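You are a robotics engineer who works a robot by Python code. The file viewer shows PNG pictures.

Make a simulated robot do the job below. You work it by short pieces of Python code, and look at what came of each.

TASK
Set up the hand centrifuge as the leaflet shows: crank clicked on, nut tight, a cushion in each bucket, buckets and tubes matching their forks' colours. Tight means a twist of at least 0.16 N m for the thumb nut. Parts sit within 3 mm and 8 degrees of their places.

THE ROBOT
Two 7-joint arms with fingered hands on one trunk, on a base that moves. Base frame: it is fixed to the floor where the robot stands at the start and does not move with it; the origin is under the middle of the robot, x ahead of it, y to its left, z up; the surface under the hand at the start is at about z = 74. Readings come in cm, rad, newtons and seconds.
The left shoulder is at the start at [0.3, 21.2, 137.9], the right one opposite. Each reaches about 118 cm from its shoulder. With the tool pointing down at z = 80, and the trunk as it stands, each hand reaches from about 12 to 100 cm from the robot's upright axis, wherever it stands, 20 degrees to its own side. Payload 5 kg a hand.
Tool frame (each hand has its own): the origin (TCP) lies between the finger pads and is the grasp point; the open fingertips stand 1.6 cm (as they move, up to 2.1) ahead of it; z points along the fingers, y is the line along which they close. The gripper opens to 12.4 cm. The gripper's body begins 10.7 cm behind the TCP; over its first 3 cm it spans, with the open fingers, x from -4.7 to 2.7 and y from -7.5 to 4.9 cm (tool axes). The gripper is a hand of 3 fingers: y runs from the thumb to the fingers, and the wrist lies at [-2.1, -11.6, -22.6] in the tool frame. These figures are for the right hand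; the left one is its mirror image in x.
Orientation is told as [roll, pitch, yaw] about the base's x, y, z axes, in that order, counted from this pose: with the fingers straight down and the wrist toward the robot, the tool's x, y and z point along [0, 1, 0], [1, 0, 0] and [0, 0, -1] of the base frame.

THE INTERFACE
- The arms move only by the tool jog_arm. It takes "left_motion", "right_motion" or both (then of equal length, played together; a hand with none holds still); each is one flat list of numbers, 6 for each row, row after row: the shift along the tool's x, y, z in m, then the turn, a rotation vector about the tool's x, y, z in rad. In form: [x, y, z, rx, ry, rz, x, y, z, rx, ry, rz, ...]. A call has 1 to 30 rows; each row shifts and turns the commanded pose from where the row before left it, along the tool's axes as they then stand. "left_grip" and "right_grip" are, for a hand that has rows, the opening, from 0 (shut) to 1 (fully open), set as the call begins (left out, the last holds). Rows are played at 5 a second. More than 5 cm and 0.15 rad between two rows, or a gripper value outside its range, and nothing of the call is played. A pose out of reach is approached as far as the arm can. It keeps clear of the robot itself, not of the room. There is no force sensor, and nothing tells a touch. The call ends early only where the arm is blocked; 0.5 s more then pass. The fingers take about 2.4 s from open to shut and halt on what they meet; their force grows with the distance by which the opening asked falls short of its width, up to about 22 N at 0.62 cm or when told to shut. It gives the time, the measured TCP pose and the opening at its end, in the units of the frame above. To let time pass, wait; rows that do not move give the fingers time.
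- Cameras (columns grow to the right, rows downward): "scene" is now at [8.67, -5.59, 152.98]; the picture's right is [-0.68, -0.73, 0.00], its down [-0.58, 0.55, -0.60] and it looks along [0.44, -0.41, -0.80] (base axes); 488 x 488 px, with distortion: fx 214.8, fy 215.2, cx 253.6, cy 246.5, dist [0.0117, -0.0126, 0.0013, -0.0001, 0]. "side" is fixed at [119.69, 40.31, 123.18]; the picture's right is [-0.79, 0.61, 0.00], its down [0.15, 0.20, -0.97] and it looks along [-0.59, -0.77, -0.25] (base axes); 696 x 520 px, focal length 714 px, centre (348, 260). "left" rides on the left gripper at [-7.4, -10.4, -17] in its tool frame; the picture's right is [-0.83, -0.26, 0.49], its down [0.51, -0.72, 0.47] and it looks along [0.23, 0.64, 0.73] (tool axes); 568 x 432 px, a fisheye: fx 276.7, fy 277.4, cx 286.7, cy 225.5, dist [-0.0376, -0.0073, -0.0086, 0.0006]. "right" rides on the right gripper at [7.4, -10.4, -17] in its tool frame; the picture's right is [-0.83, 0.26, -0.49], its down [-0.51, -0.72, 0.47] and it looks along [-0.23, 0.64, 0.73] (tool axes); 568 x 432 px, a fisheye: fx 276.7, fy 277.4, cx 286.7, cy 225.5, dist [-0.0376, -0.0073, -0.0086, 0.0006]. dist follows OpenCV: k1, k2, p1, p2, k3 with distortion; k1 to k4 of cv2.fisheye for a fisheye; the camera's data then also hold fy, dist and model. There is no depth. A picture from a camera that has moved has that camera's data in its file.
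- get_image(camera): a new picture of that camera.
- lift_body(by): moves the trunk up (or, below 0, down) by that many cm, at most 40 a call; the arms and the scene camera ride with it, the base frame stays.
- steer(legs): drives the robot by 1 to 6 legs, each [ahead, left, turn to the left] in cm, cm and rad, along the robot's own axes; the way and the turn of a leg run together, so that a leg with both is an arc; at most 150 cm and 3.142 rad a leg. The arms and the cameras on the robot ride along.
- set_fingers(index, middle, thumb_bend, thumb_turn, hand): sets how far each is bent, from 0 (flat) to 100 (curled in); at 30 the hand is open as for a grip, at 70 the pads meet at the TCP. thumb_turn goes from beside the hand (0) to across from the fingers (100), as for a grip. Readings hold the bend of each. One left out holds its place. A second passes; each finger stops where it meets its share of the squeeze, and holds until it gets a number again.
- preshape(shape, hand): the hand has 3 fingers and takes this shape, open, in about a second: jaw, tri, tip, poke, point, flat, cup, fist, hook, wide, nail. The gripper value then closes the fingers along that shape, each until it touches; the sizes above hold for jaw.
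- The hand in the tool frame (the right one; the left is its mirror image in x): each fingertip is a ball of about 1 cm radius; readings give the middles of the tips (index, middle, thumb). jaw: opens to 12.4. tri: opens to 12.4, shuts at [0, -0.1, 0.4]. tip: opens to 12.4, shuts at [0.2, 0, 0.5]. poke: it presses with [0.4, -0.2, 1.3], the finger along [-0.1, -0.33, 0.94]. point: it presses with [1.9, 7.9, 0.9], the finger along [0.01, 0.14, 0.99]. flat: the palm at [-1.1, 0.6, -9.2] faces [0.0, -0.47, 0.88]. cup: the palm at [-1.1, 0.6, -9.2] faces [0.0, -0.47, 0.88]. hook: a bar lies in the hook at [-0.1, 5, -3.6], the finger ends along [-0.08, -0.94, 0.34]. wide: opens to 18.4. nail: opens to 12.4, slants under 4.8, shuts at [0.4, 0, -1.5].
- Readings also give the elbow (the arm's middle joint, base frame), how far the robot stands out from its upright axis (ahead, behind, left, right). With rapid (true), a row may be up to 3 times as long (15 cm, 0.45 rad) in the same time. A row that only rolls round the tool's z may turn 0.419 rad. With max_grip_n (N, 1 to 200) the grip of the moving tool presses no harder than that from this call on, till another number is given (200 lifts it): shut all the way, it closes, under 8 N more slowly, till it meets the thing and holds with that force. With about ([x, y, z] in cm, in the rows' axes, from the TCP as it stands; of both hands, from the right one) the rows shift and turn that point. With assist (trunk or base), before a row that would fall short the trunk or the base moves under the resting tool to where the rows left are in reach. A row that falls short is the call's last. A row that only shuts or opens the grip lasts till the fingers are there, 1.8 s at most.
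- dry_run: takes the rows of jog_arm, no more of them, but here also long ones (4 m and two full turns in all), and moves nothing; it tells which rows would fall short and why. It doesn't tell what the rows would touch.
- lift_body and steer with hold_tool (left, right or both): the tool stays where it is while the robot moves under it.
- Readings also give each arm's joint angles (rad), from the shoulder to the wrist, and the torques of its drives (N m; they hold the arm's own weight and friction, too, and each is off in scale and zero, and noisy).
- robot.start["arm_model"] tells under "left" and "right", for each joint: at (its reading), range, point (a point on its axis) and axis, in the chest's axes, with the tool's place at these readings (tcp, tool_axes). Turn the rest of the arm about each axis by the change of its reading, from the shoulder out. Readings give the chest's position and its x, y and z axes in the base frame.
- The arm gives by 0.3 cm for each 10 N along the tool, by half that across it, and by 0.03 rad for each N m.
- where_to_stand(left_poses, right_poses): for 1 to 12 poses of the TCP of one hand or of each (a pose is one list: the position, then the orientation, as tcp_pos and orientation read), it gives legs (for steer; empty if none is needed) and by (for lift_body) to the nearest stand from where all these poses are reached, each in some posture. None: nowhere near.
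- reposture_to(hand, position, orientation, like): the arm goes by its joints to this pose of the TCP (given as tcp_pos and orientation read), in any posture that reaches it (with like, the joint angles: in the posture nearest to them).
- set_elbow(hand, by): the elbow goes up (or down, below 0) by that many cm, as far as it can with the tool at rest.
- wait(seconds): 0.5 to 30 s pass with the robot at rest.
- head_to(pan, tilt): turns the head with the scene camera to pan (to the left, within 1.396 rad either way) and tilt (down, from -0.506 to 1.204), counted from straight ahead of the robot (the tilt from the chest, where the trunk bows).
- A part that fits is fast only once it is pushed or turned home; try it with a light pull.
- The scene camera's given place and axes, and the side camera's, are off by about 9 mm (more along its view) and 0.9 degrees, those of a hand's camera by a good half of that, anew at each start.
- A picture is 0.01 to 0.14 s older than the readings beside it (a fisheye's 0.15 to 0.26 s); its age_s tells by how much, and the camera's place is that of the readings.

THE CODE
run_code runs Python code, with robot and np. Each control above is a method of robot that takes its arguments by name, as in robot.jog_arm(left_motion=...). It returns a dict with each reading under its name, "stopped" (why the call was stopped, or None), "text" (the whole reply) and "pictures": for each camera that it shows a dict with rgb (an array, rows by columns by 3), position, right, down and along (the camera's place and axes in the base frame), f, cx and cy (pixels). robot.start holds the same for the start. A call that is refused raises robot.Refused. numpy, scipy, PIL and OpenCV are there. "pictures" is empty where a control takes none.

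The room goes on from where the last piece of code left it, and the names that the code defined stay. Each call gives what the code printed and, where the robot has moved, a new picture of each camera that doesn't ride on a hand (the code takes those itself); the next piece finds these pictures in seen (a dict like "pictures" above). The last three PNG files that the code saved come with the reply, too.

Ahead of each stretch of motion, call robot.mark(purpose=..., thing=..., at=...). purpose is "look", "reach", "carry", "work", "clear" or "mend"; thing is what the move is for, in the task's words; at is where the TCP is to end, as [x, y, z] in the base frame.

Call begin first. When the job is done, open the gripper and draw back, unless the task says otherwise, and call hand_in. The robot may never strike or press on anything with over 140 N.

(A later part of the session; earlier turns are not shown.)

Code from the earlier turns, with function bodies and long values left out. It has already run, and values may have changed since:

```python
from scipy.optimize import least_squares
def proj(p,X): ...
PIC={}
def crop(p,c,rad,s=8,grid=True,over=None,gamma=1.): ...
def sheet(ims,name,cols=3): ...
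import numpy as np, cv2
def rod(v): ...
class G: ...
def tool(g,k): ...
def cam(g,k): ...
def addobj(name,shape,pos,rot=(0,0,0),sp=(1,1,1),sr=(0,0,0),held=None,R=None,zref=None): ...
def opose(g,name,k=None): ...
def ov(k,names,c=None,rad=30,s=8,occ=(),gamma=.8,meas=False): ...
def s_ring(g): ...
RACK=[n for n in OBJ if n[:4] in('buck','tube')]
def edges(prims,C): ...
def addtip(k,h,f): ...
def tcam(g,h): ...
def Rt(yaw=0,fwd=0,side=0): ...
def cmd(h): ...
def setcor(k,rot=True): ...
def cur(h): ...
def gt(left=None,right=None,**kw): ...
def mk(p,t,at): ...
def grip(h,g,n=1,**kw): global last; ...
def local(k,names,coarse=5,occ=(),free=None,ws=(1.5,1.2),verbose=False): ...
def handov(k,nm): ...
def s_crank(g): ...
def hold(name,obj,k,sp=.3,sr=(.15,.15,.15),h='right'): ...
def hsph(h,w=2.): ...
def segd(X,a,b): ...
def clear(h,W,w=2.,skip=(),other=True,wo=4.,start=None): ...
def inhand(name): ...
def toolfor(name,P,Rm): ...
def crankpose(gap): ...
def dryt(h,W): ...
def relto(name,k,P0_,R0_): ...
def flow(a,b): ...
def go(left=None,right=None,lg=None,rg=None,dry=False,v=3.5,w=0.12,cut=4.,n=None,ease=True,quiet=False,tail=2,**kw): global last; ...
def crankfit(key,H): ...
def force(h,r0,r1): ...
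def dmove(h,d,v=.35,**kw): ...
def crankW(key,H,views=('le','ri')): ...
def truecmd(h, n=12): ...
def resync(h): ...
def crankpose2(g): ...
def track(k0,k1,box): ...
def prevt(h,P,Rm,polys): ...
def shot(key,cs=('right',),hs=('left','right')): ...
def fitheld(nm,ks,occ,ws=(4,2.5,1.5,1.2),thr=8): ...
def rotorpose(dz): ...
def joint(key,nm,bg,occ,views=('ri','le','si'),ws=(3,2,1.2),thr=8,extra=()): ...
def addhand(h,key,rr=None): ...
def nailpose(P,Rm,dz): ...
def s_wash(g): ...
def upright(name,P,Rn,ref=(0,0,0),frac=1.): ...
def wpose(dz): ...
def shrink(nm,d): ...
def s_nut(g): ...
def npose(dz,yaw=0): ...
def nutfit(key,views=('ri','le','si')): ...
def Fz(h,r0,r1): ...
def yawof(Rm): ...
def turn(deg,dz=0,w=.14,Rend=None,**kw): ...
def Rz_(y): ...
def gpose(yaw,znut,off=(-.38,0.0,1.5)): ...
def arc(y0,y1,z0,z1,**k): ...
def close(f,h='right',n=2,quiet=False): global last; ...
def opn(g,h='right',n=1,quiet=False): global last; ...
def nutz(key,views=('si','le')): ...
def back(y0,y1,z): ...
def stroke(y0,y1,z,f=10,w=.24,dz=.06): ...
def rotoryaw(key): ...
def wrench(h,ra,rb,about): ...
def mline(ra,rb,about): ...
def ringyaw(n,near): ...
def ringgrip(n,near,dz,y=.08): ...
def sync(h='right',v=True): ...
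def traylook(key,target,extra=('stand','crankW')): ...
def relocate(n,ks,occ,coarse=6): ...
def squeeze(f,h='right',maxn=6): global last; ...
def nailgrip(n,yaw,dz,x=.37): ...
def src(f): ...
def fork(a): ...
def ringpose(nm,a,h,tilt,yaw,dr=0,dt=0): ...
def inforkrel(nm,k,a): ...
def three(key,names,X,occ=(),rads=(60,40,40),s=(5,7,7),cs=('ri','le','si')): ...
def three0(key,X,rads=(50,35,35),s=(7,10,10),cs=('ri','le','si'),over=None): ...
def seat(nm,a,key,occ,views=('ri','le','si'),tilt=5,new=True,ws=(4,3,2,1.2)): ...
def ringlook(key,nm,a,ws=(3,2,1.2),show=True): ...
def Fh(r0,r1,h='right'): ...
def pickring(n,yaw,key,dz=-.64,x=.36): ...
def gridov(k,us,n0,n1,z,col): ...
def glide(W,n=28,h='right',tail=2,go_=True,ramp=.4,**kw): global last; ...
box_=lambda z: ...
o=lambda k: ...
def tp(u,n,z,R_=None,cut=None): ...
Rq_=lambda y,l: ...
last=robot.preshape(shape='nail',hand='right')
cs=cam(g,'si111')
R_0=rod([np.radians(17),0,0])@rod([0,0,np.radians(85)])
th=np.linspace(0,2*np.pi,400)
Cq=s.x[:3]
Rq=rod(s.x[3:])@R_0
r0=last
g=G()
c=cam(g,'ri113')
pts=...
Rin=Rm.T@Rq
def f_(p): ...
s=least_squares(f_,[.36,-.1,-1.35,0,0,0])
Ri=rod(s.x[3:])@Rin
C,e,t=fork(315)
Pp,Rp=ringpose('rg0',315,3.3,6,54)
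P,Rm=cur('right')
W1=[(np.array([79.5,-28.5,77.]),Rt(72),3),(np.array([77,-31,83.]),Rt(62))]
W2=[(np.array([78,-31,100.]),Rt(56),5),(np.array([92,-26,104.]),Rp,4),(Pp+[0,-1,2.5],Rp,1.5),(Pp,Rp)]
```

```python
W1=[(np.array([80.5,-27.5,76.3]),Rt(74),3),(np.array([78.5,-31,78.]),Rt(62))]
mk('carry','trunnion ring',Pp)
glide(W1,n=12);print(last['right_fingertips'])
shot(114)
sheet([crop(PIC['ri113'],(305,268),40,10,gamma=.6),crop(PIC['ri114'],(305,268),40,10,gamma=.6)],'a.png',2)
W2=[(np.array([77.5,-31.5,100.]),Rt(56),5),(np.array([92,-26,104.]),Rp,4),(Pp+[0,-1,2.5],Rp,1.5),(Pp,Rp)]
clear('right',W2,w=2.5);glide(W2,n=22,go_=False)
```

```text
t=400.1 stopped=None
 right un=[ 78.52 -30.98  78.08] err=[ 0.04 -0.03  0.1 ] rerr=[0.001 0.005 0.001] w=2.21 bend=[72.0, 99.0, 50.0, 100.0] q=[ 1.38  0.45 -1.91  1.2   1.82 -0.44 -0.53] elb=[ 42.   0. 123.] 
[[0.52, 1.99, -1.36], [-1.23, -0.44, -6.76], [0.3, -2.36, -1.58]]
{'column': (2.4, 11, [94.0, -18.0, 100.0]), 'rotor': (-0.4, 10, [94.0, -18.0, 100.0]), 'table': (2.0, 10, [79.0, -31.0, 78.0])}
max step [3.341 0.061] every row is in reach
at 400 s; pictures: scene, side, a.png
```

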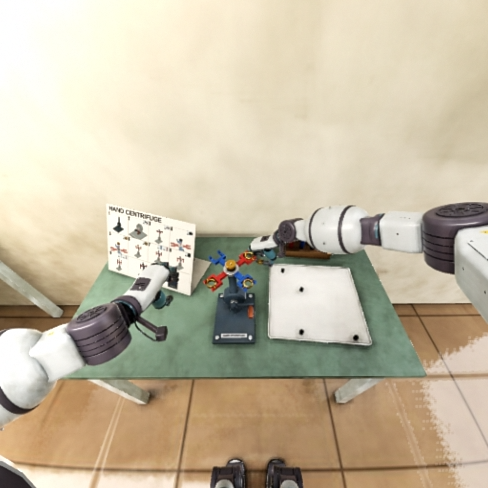

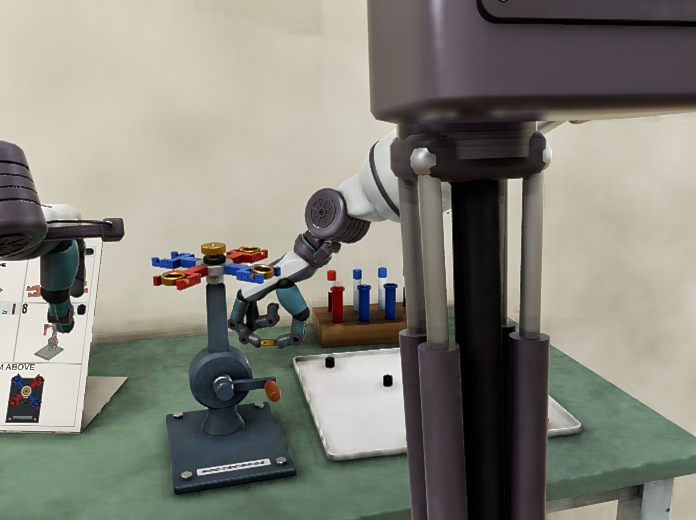

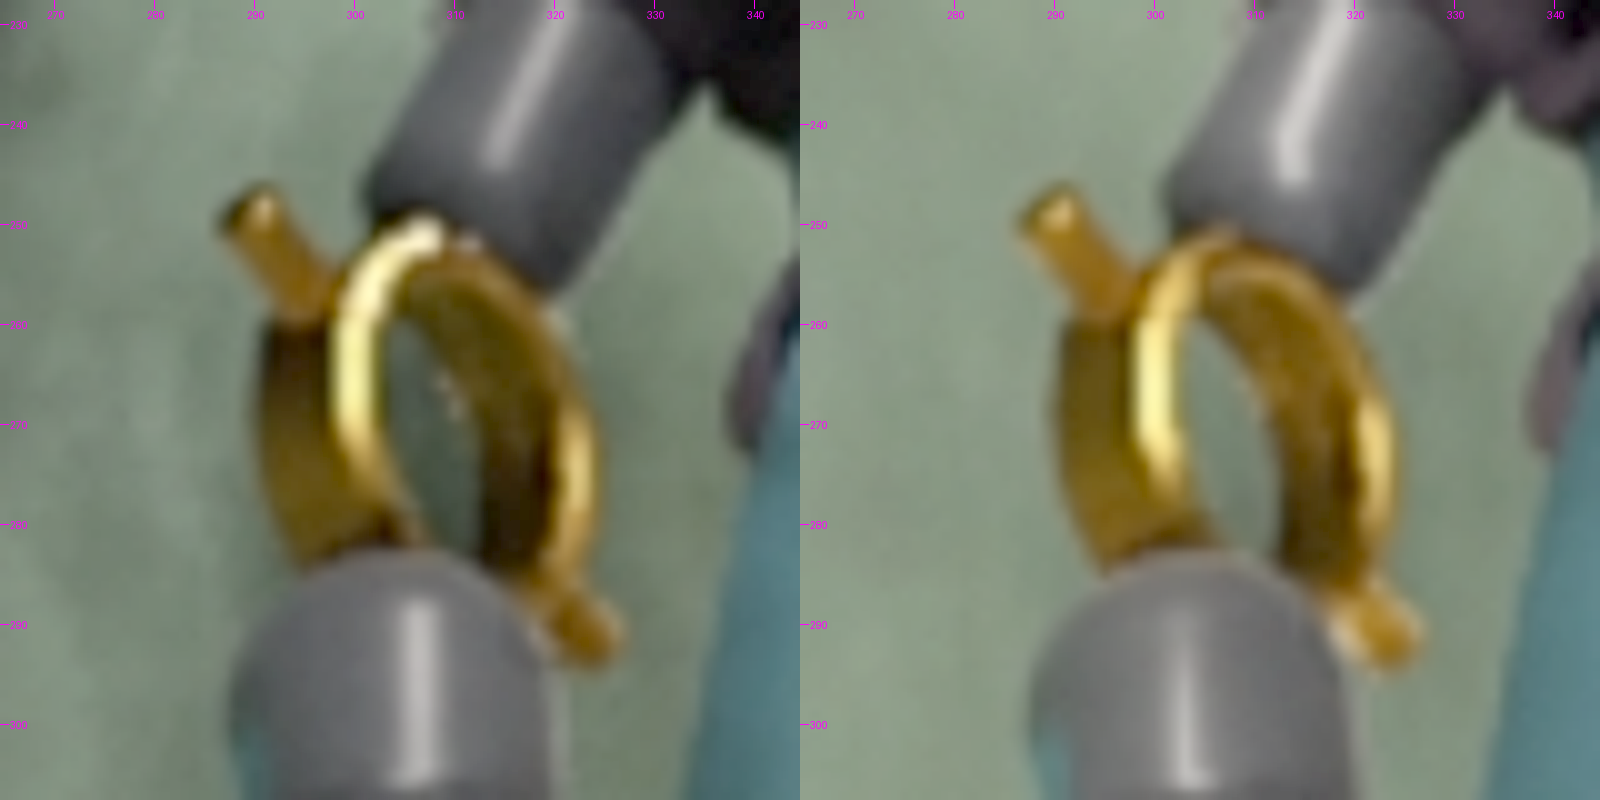

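```python
glide(W2,n=22);print(last['right_fingertips'])
H=ringlook(115,'rg0',315)
```

```text
t=404.9 stopped=None
 right un=[ 93.54 -17.7   99.7 ] err=[-0.03 -0.09  0.03] rerr=[ 0.001 -0.     0.001] w=2.21 bend=[72.0, 99.0, 50.0, 100.0] q=[ 1.83  0.29 -2.08  1.89  0.78 -0.87  0.95] elb=[ 49.  -4. 143.] 
[[0.52, 1.99, -1.36], [-1.23, -0.44, -6.76], [0.3, -2.36, -1.58]]
rg0 [ 0.533 -0.179 -0.99   0.002 -0.015  0.062] T [ 0.079 -0.036 -0.003 -0.002  0.    -0.001] [('ri', 81, 0.44), ('le', 76, 0.52), ('si', 69, 0.46)]
rg0 pin centre r,t,h [ 0.01 -0.08  3.27] pin yaw,roll deg [ 3.3 -0.7] tilt (top outward) 4.7
[ 0.533 -0.179 -0.99 ] [-0.318  0.042 -0.947] 2.21
at 405 s; pictures: scene, side, a.png
```

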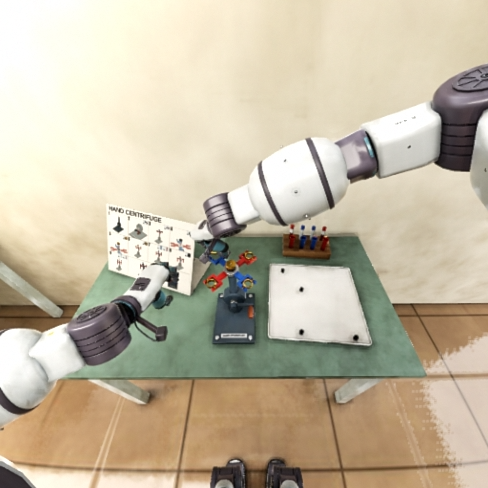

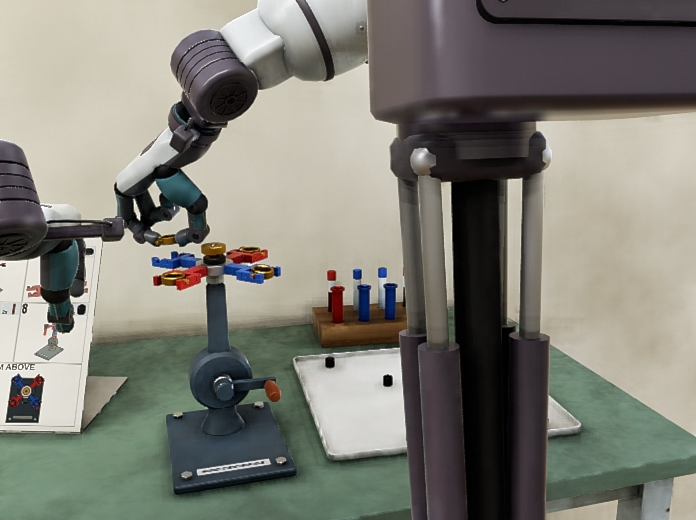

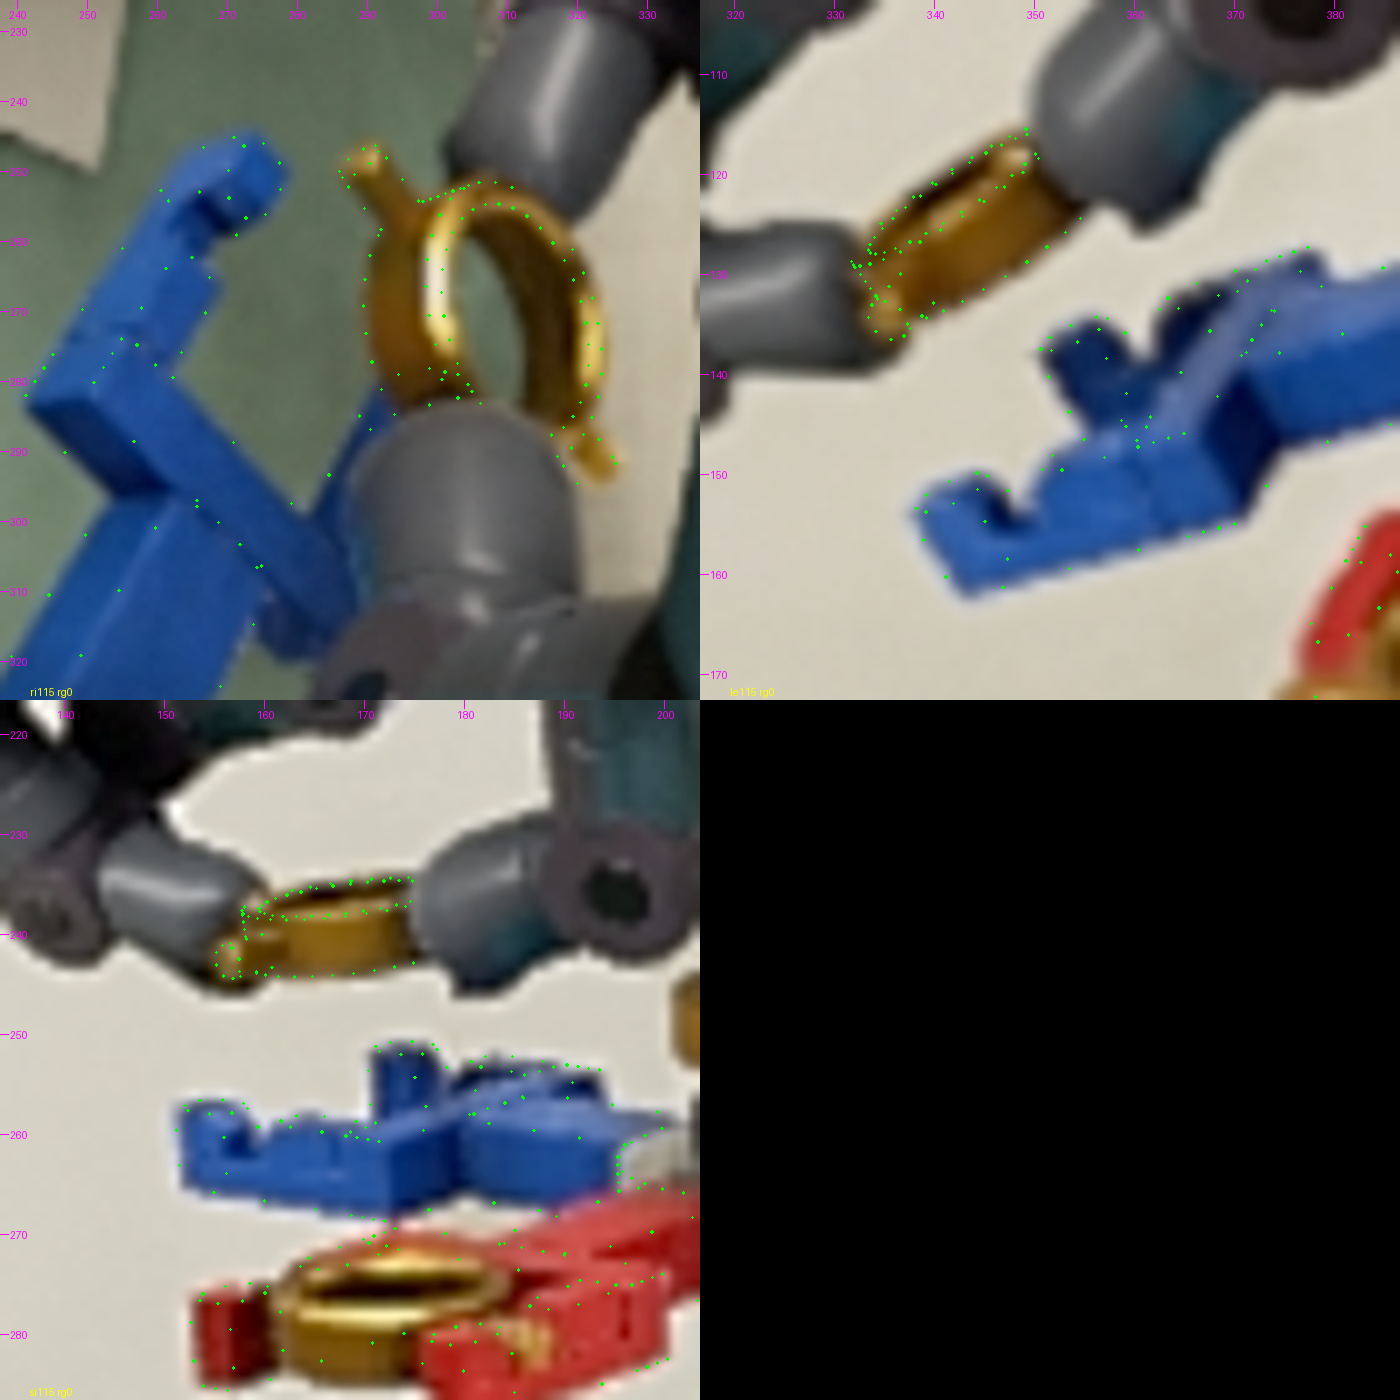

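```python
setcor('ri115')
Pp,Rp=ringpose('rg0',315,1.75,9,54,dr=.02)
P,Rm=cur('right');print(P,Pp,Rp)
r0=last
gt(right=[(Pp+[0,0,.9],Rp,.3),(Pp,Rp)],v=.5,tail=2)
force('right',r0,last)
H=ringlook(116,'rg0',315)
```

```text
cor right [ 0.071 -0.141  0.016] [ 0.001 -0.001 -0.001]
[ 93.644 -17.749  99.689] [ 93.699 -17.653  98.136] [[ 0.481  0.843 -0.242]
 [ 0.829 -0.527 -0.187]
 [-0.285 -0.11  -0.952]]
t=406.4 stopped=None
 right un=[ 93.75 -17.58  98.17] err=[ 0.13 -0.07  0.05] rerr=[-0.001 -0.004  0.   ] w=2.21 bend=[72.0, 99.0, 50.0, 100.0] q=[ 1.84  0.26 -2.11  1.84  0.9  -0.8   0.84] elb=[ 50.  -4. 143.] 
F by hand [ 0.3 -0.2 -1.4] dtau [-0.25 -0.69 -1.08 -0.23  0.17  0.07  0.01]
rg0 [ 0.481 -0.098 -0.917  0.013 -0.036  0.039] T [-0.035 -0.026 -0.018 -0.008 -0.004 -0.004] [('ri', 70, 0.48), ('le', 64, 0.45), ('si', 67, 0.38)]
rg0 pin centre r,t,h [ 0.05 -0.01  1.72] pin yaw,roll deg [-1.  -1.4] tilt (top outward) 9.1
[ 0.481 -0.098 -0.917] [-0.297  0.06  -0.953] 2.21
at 406 s; pictures: scene, side, a.png
```

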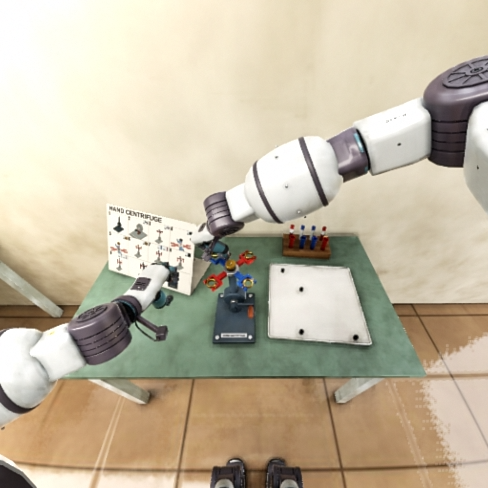

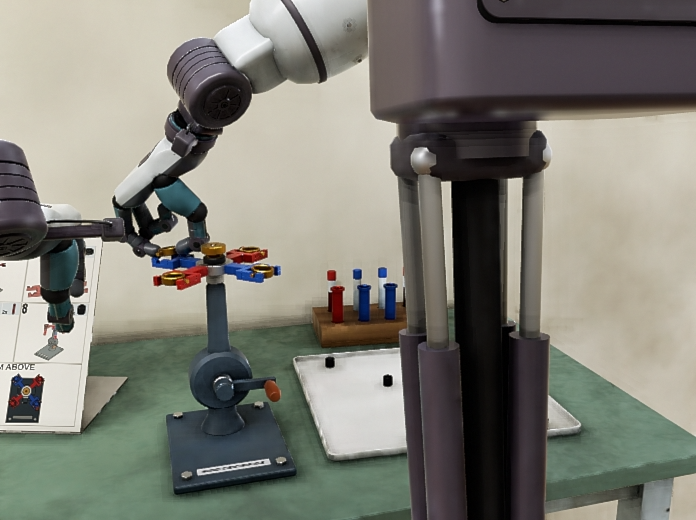

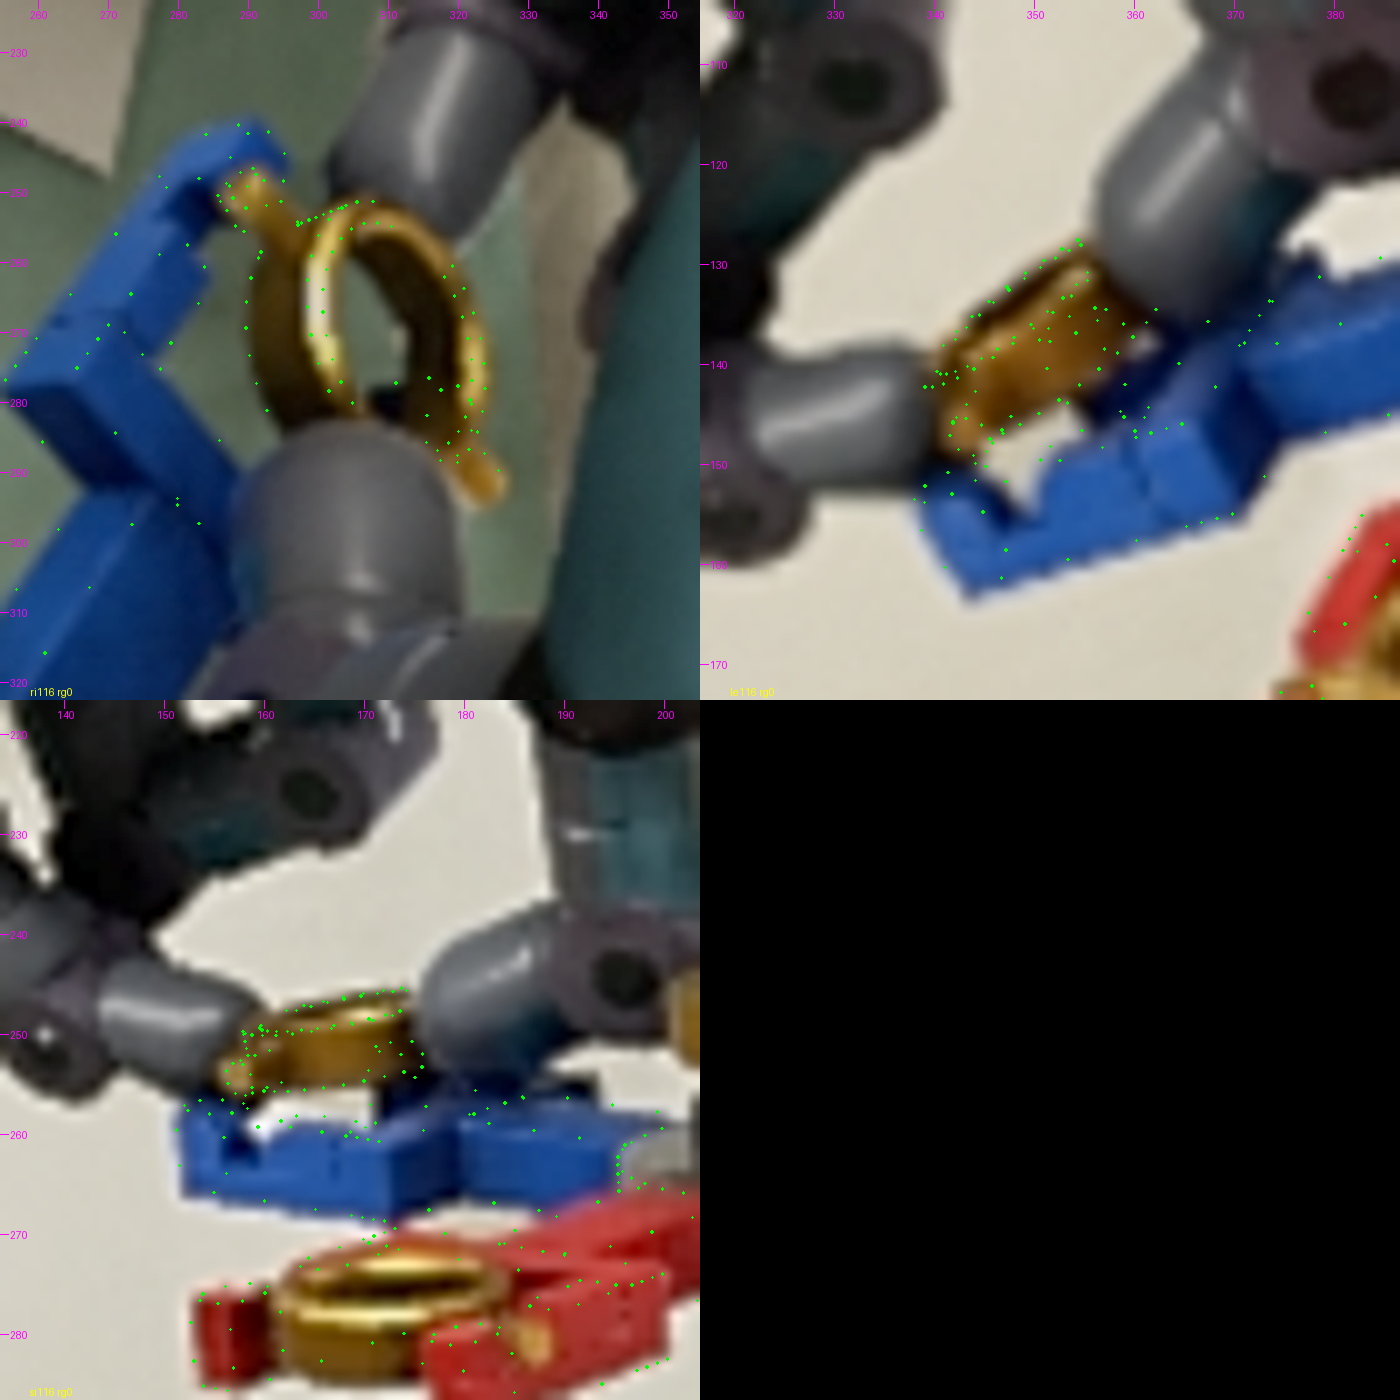

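```python
P,Rm=cur('right')
mk('clear','trunnion ring',P+[0,0,3])
opn(.27,n=2)
shot(117,('right','left','side'));H=addhand('right',117)
seat('rBL',315,117,[H,'nutW'],tilt=8)
sheet(three(117,['rBL'],C+[0,0,1.],[H,'rotorW','nutW'],rads=(35,25,25),s=(10,14,14)),'a.png',2)
```

```text
t=408.1 stopped=None
 right un=[ 93.74 -17.59  98.17] err=[ 0.12 -0.07  0.05] rerr=[-0.001 -0.004  0.   ] w=3.37 bend=[71.0, 95.0, 50.0, 100.0] q=[ 1.84  0.26 -2.11  1.84  0.9  -0.8   0.84] elb=[ 50.  -4. 143.] 
[[0.34, 2.6, -1.51], [-1.3, -0.45, -5.93], [0.32, -2.81, -1.54]]
rBL [ 94.104 -16.844  98.081  -0.07   -0.041  -0.007] T [-0.019 -0.007 -0.094 -0.002  0.002 -0.001] [('ri', 75, 0.39), ('le', 84, 0.5), ('si', 84, 0.36)]
rBL pin centre r,t,h [-0.04  0.11  0.89] pin yaw,roll deg [ 0.5 -1.1] tilt (top outward) 3.5
at 408 s; pictures: scene, side, a.png
```

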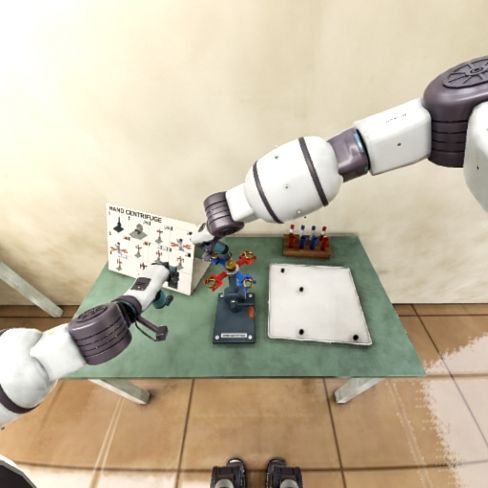

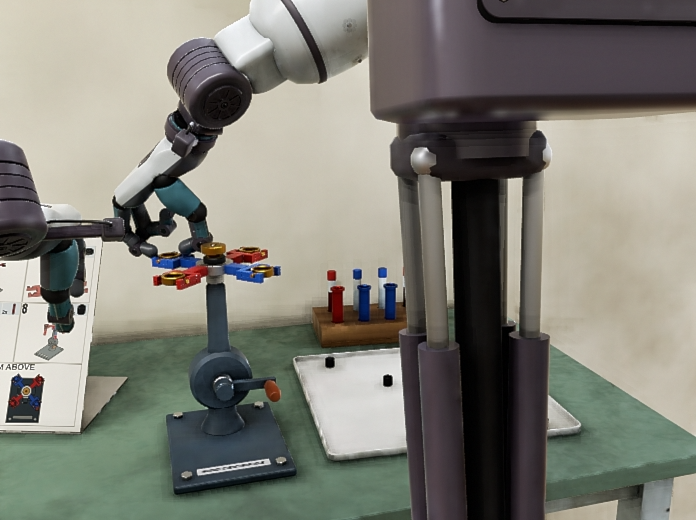

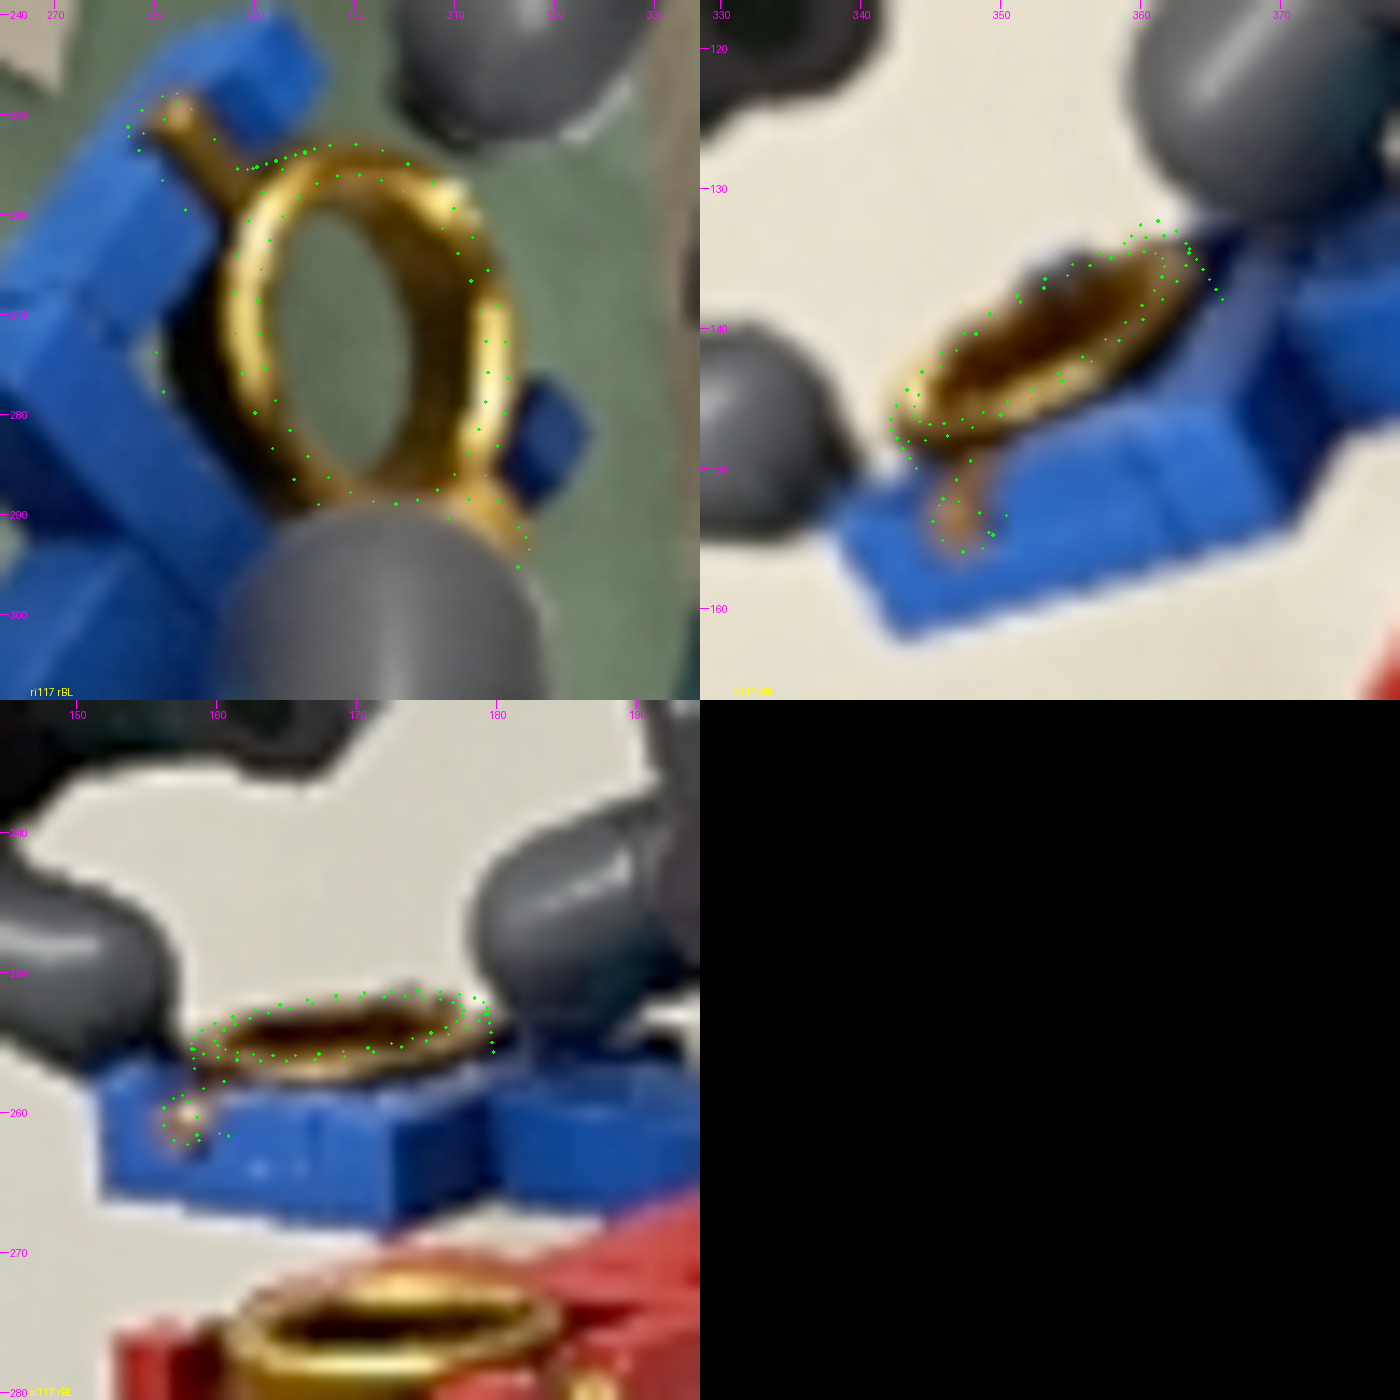

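```python
sync('right')
for n in RACK: print(n,opose(G(),n)[0].round(2))
X=opose(G(),'buck0')[0]
sheet([crop(PIC['si117'],(360,305),50,9),crop(PIC['ri98'],(420,385),(75,45),6),crop(PIC['le117'],(460,135),45,10)],'a.png',2)
cs=cam(G(),'si117')
for z in np.arange(74,82,1.): print(z,proj(cs,np.array([[63.9,-41,z]]))[0].round(1),end='; ')
```

```text
sync [ 0.07 -0.03  0.06] [ 0.001 -0.001 -0.001] 0.09
buck0 [ 63.88 -40.93  84.48]
buck1 [ 58.89 -40.46  84.48]
buck2 [ 53.91 -40.    84.48]
buck3 [ 48.93 -39.55  84.48]
tube0 [ 63.26 -47.29  85.91]
tube1 [ 58.29 -46.81  85.91]
tube2 [ 53.31 -46.37  85.91]
tube3 [ 48.33 -45.92  85.91]
74.0 [337.2 341. ]; 75.0 [337.1 336. ]; 76.0 [337.1 330.9]; 77.0 [337.1 325.9]; 78.0 [337.  320.8]; 79.0 [337.  315.7]; 80.0 [337.  310.6]; 81.0 [336.9 305.5];
at 408 s; pictures: scene, side, a.png
```

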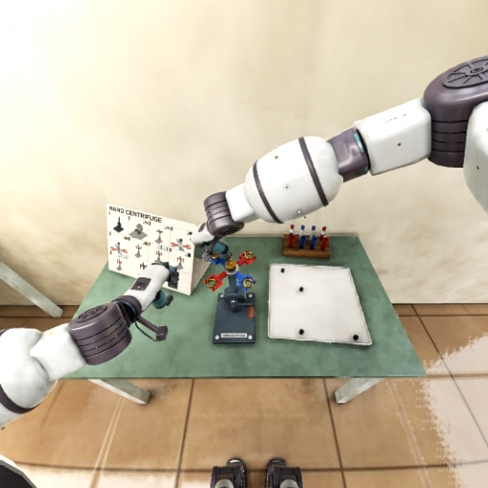

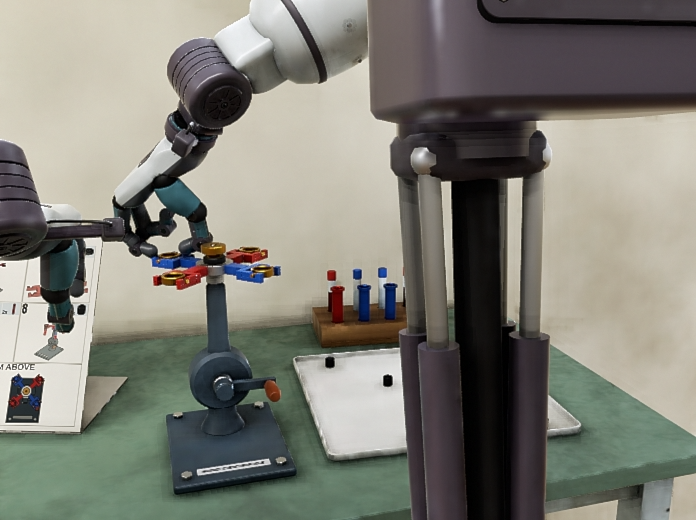

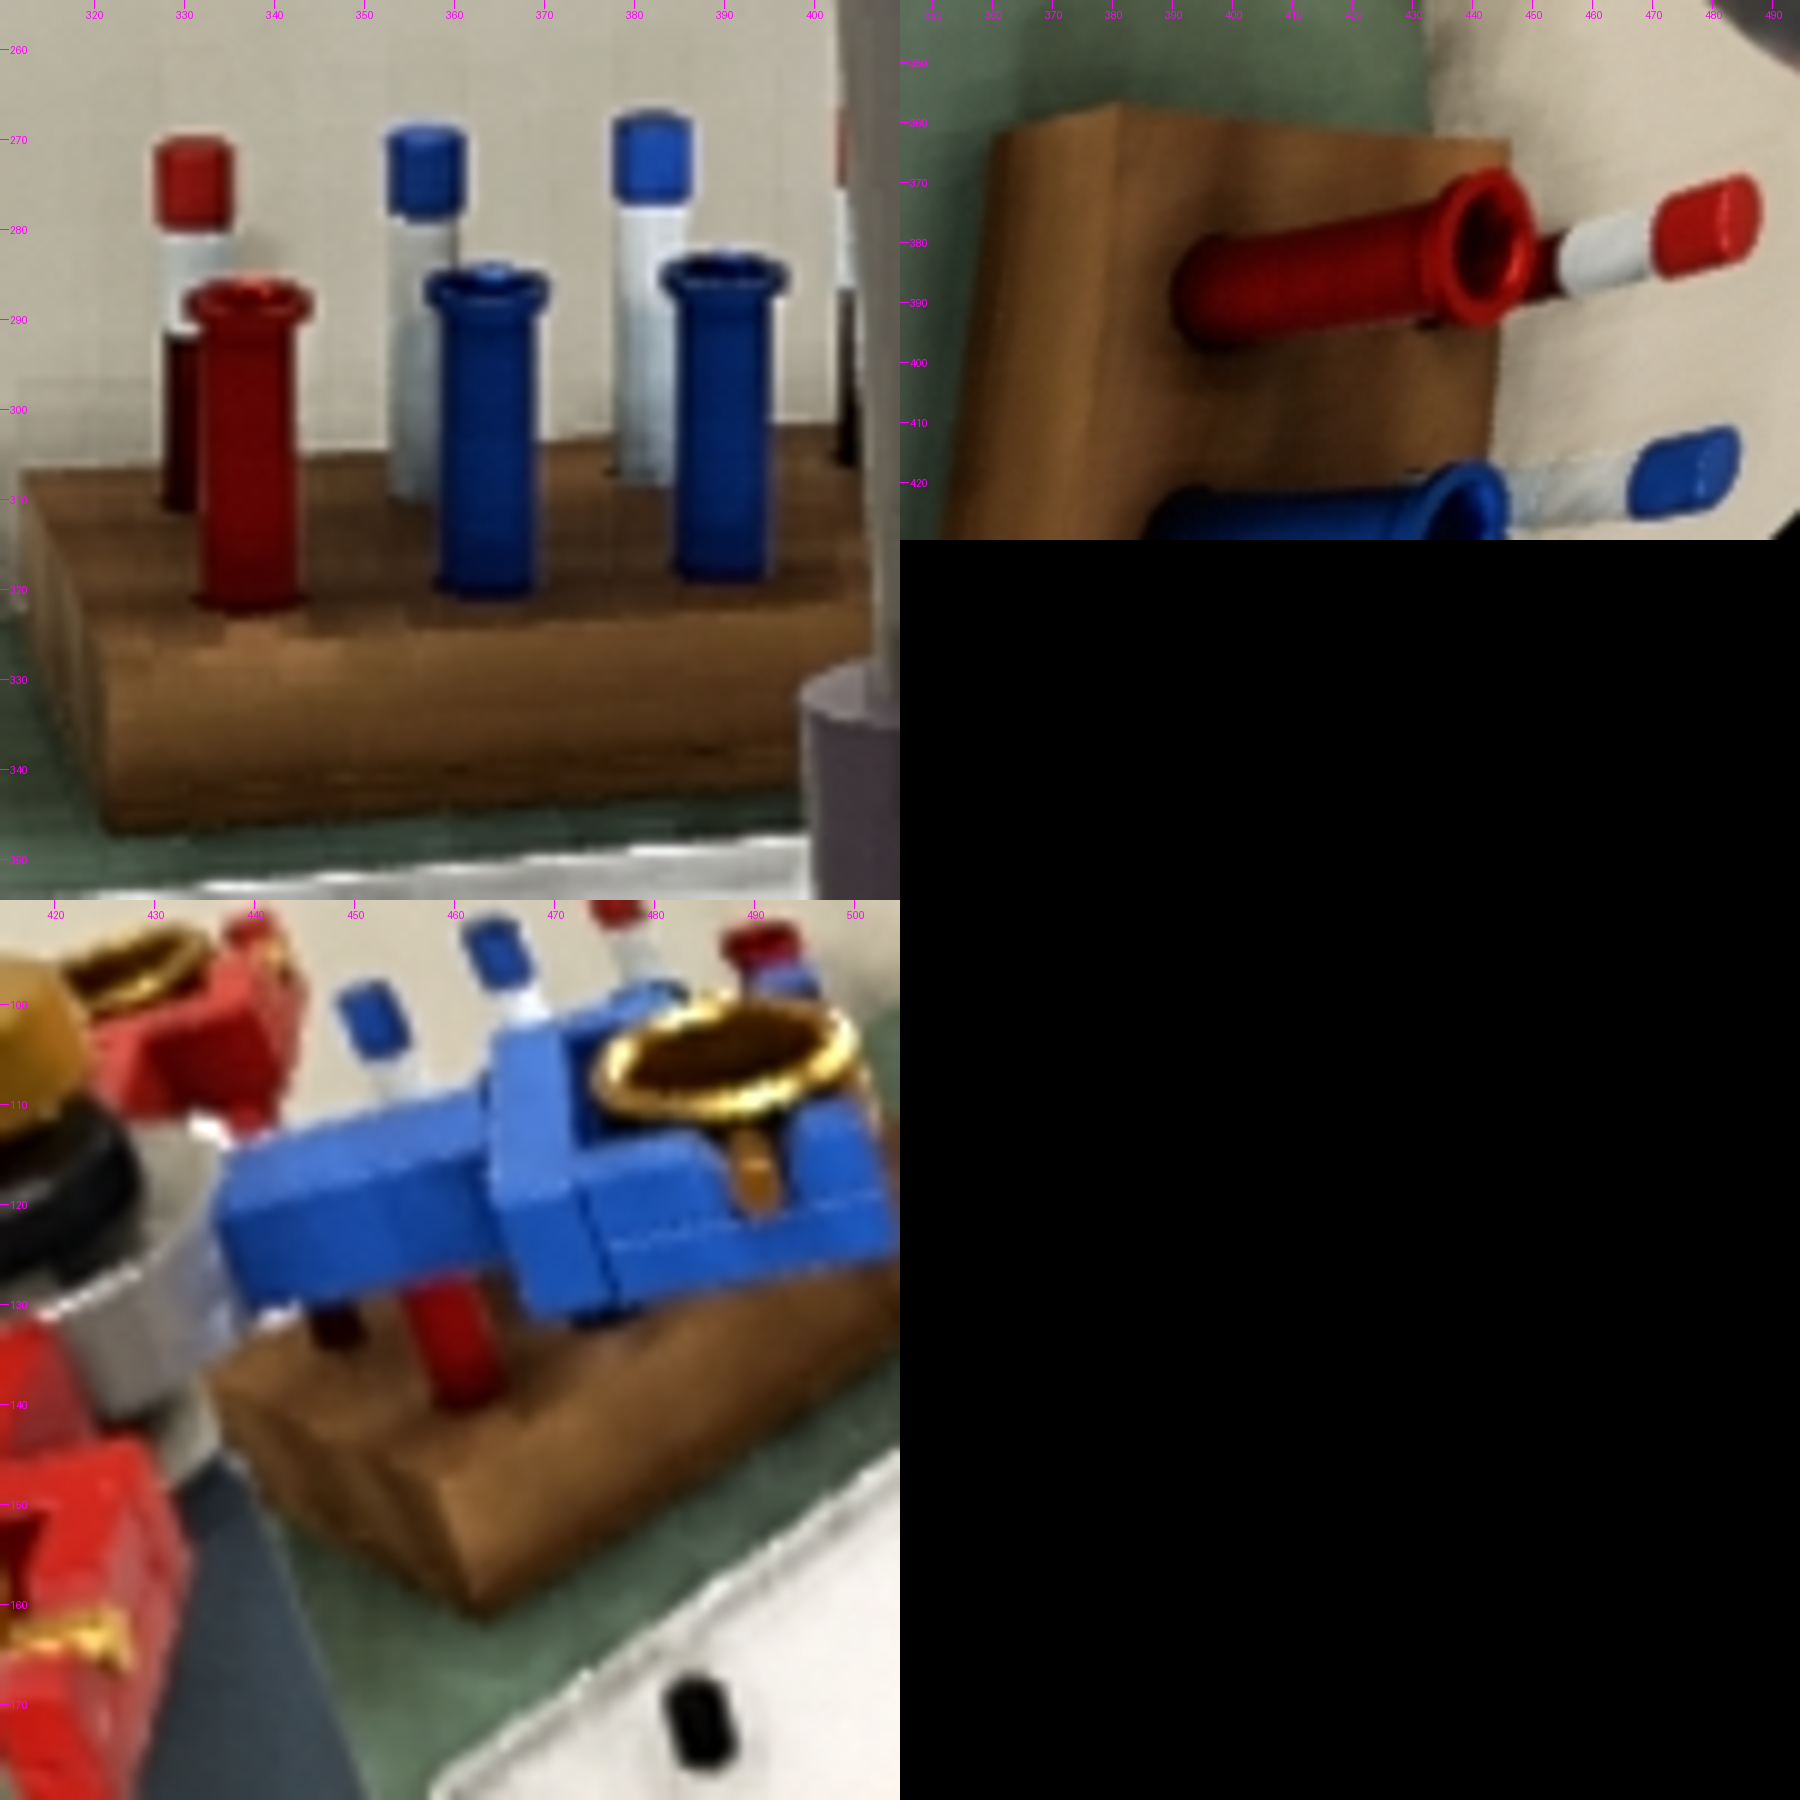

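```python
def vgrip(n,yaw,dz,x=-.38,y=.3):
    Rg=Rt(yaw);return opose(G(),n)[0]+[0,0,dz]-Rg@[x,y,.4],Rg
P,Rm=cur('right')
yw=20
Pg,Rg=vgrip('buck0',yw,2.2)
W1=[(P+[.3,-.3,4.],Rm,2),(np.array([84,-27,104]),Rt(42),5),(np.array([72,-35,101]),Rt(30))]
W2=[(Pg+[0,0,5],Rg,3),(Pg,Rg)]
clear('right',W1[1:],w=3.4,start=W1[0][:2]);clear('right',W2,w=12.4,start=W1[-1])
for n in('buck0','buck3','tube0','tube3'):
    a,b=vgrip(n,yw,-1.1);gt(right=W1+[(a+[0,0,6],b),(a,b)],dry=True)
mk('clear','trunnion ring',W1[-1][0])
gt(right=W1,tail=0)
last=robot.preshape(shape='jaw',hand='right')
mk('reach','red bucket',Pg)
glide(W2,n=11,rg=.33,max_grip_n=200)
print(last['right_fingertips'])
shot(118,('right','side','left'))
H=addhand('right',118)
sheet([crop(PIC['ri118'],(305,262),90,5),crop(PIC['si118'],(340,270),45,10),crop(PIC['si118'],(215,262),75,6),crop(PIC['le118'],(425,135),90,5)],'a.png',2)
```

```text
{'column': (3.7, 10, [94.0, -18.0, 102.0]), 'rotor': (2.3, 10, [94.0, -18.0, 102.0])}
{'rack': (-0.1, 5, [64.0, -41.0, 87.0]), 'wall': (6.1, 9, [64.0, -41.0, 87.0])}
19 every row is in reach
22 every row is in reach
20 every row is in reach
22 every row is in reach
t=410.8 stopped=None
 right un=[ 71.93 -34.93 100.93] err=[ 0.   -0.07 -0.05] rerr=[-0.    -0.006  0.003] w=3.30 bend=[71.0, 93.0, 50.0, 100.0] q=[ 1.83  0.6  -2.1   1.57  1.28 -0.55  0.67] elb=[ 35.   2. 142.] 
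t=414.5 stopped=None
 right un=[ 64.07 -40.34  87.05] err=[ 0.01  0.04 -0.02] rerr=[-0.001 -0.004  0.005] w=4.19 bend=[57.0, 57.0, 56.0, 100.0] q=[ 1.62  0.55 -2.12  1.27  1.19 -0.42  0.75] elb=[ 37.   1. 133.] 
[[0.92, 3.02, 0.49], [-1.6, 2.97, 0.42], [0.02, -3.1, 0.32]]
at 415 s; pictures: scene, side, a.png
```

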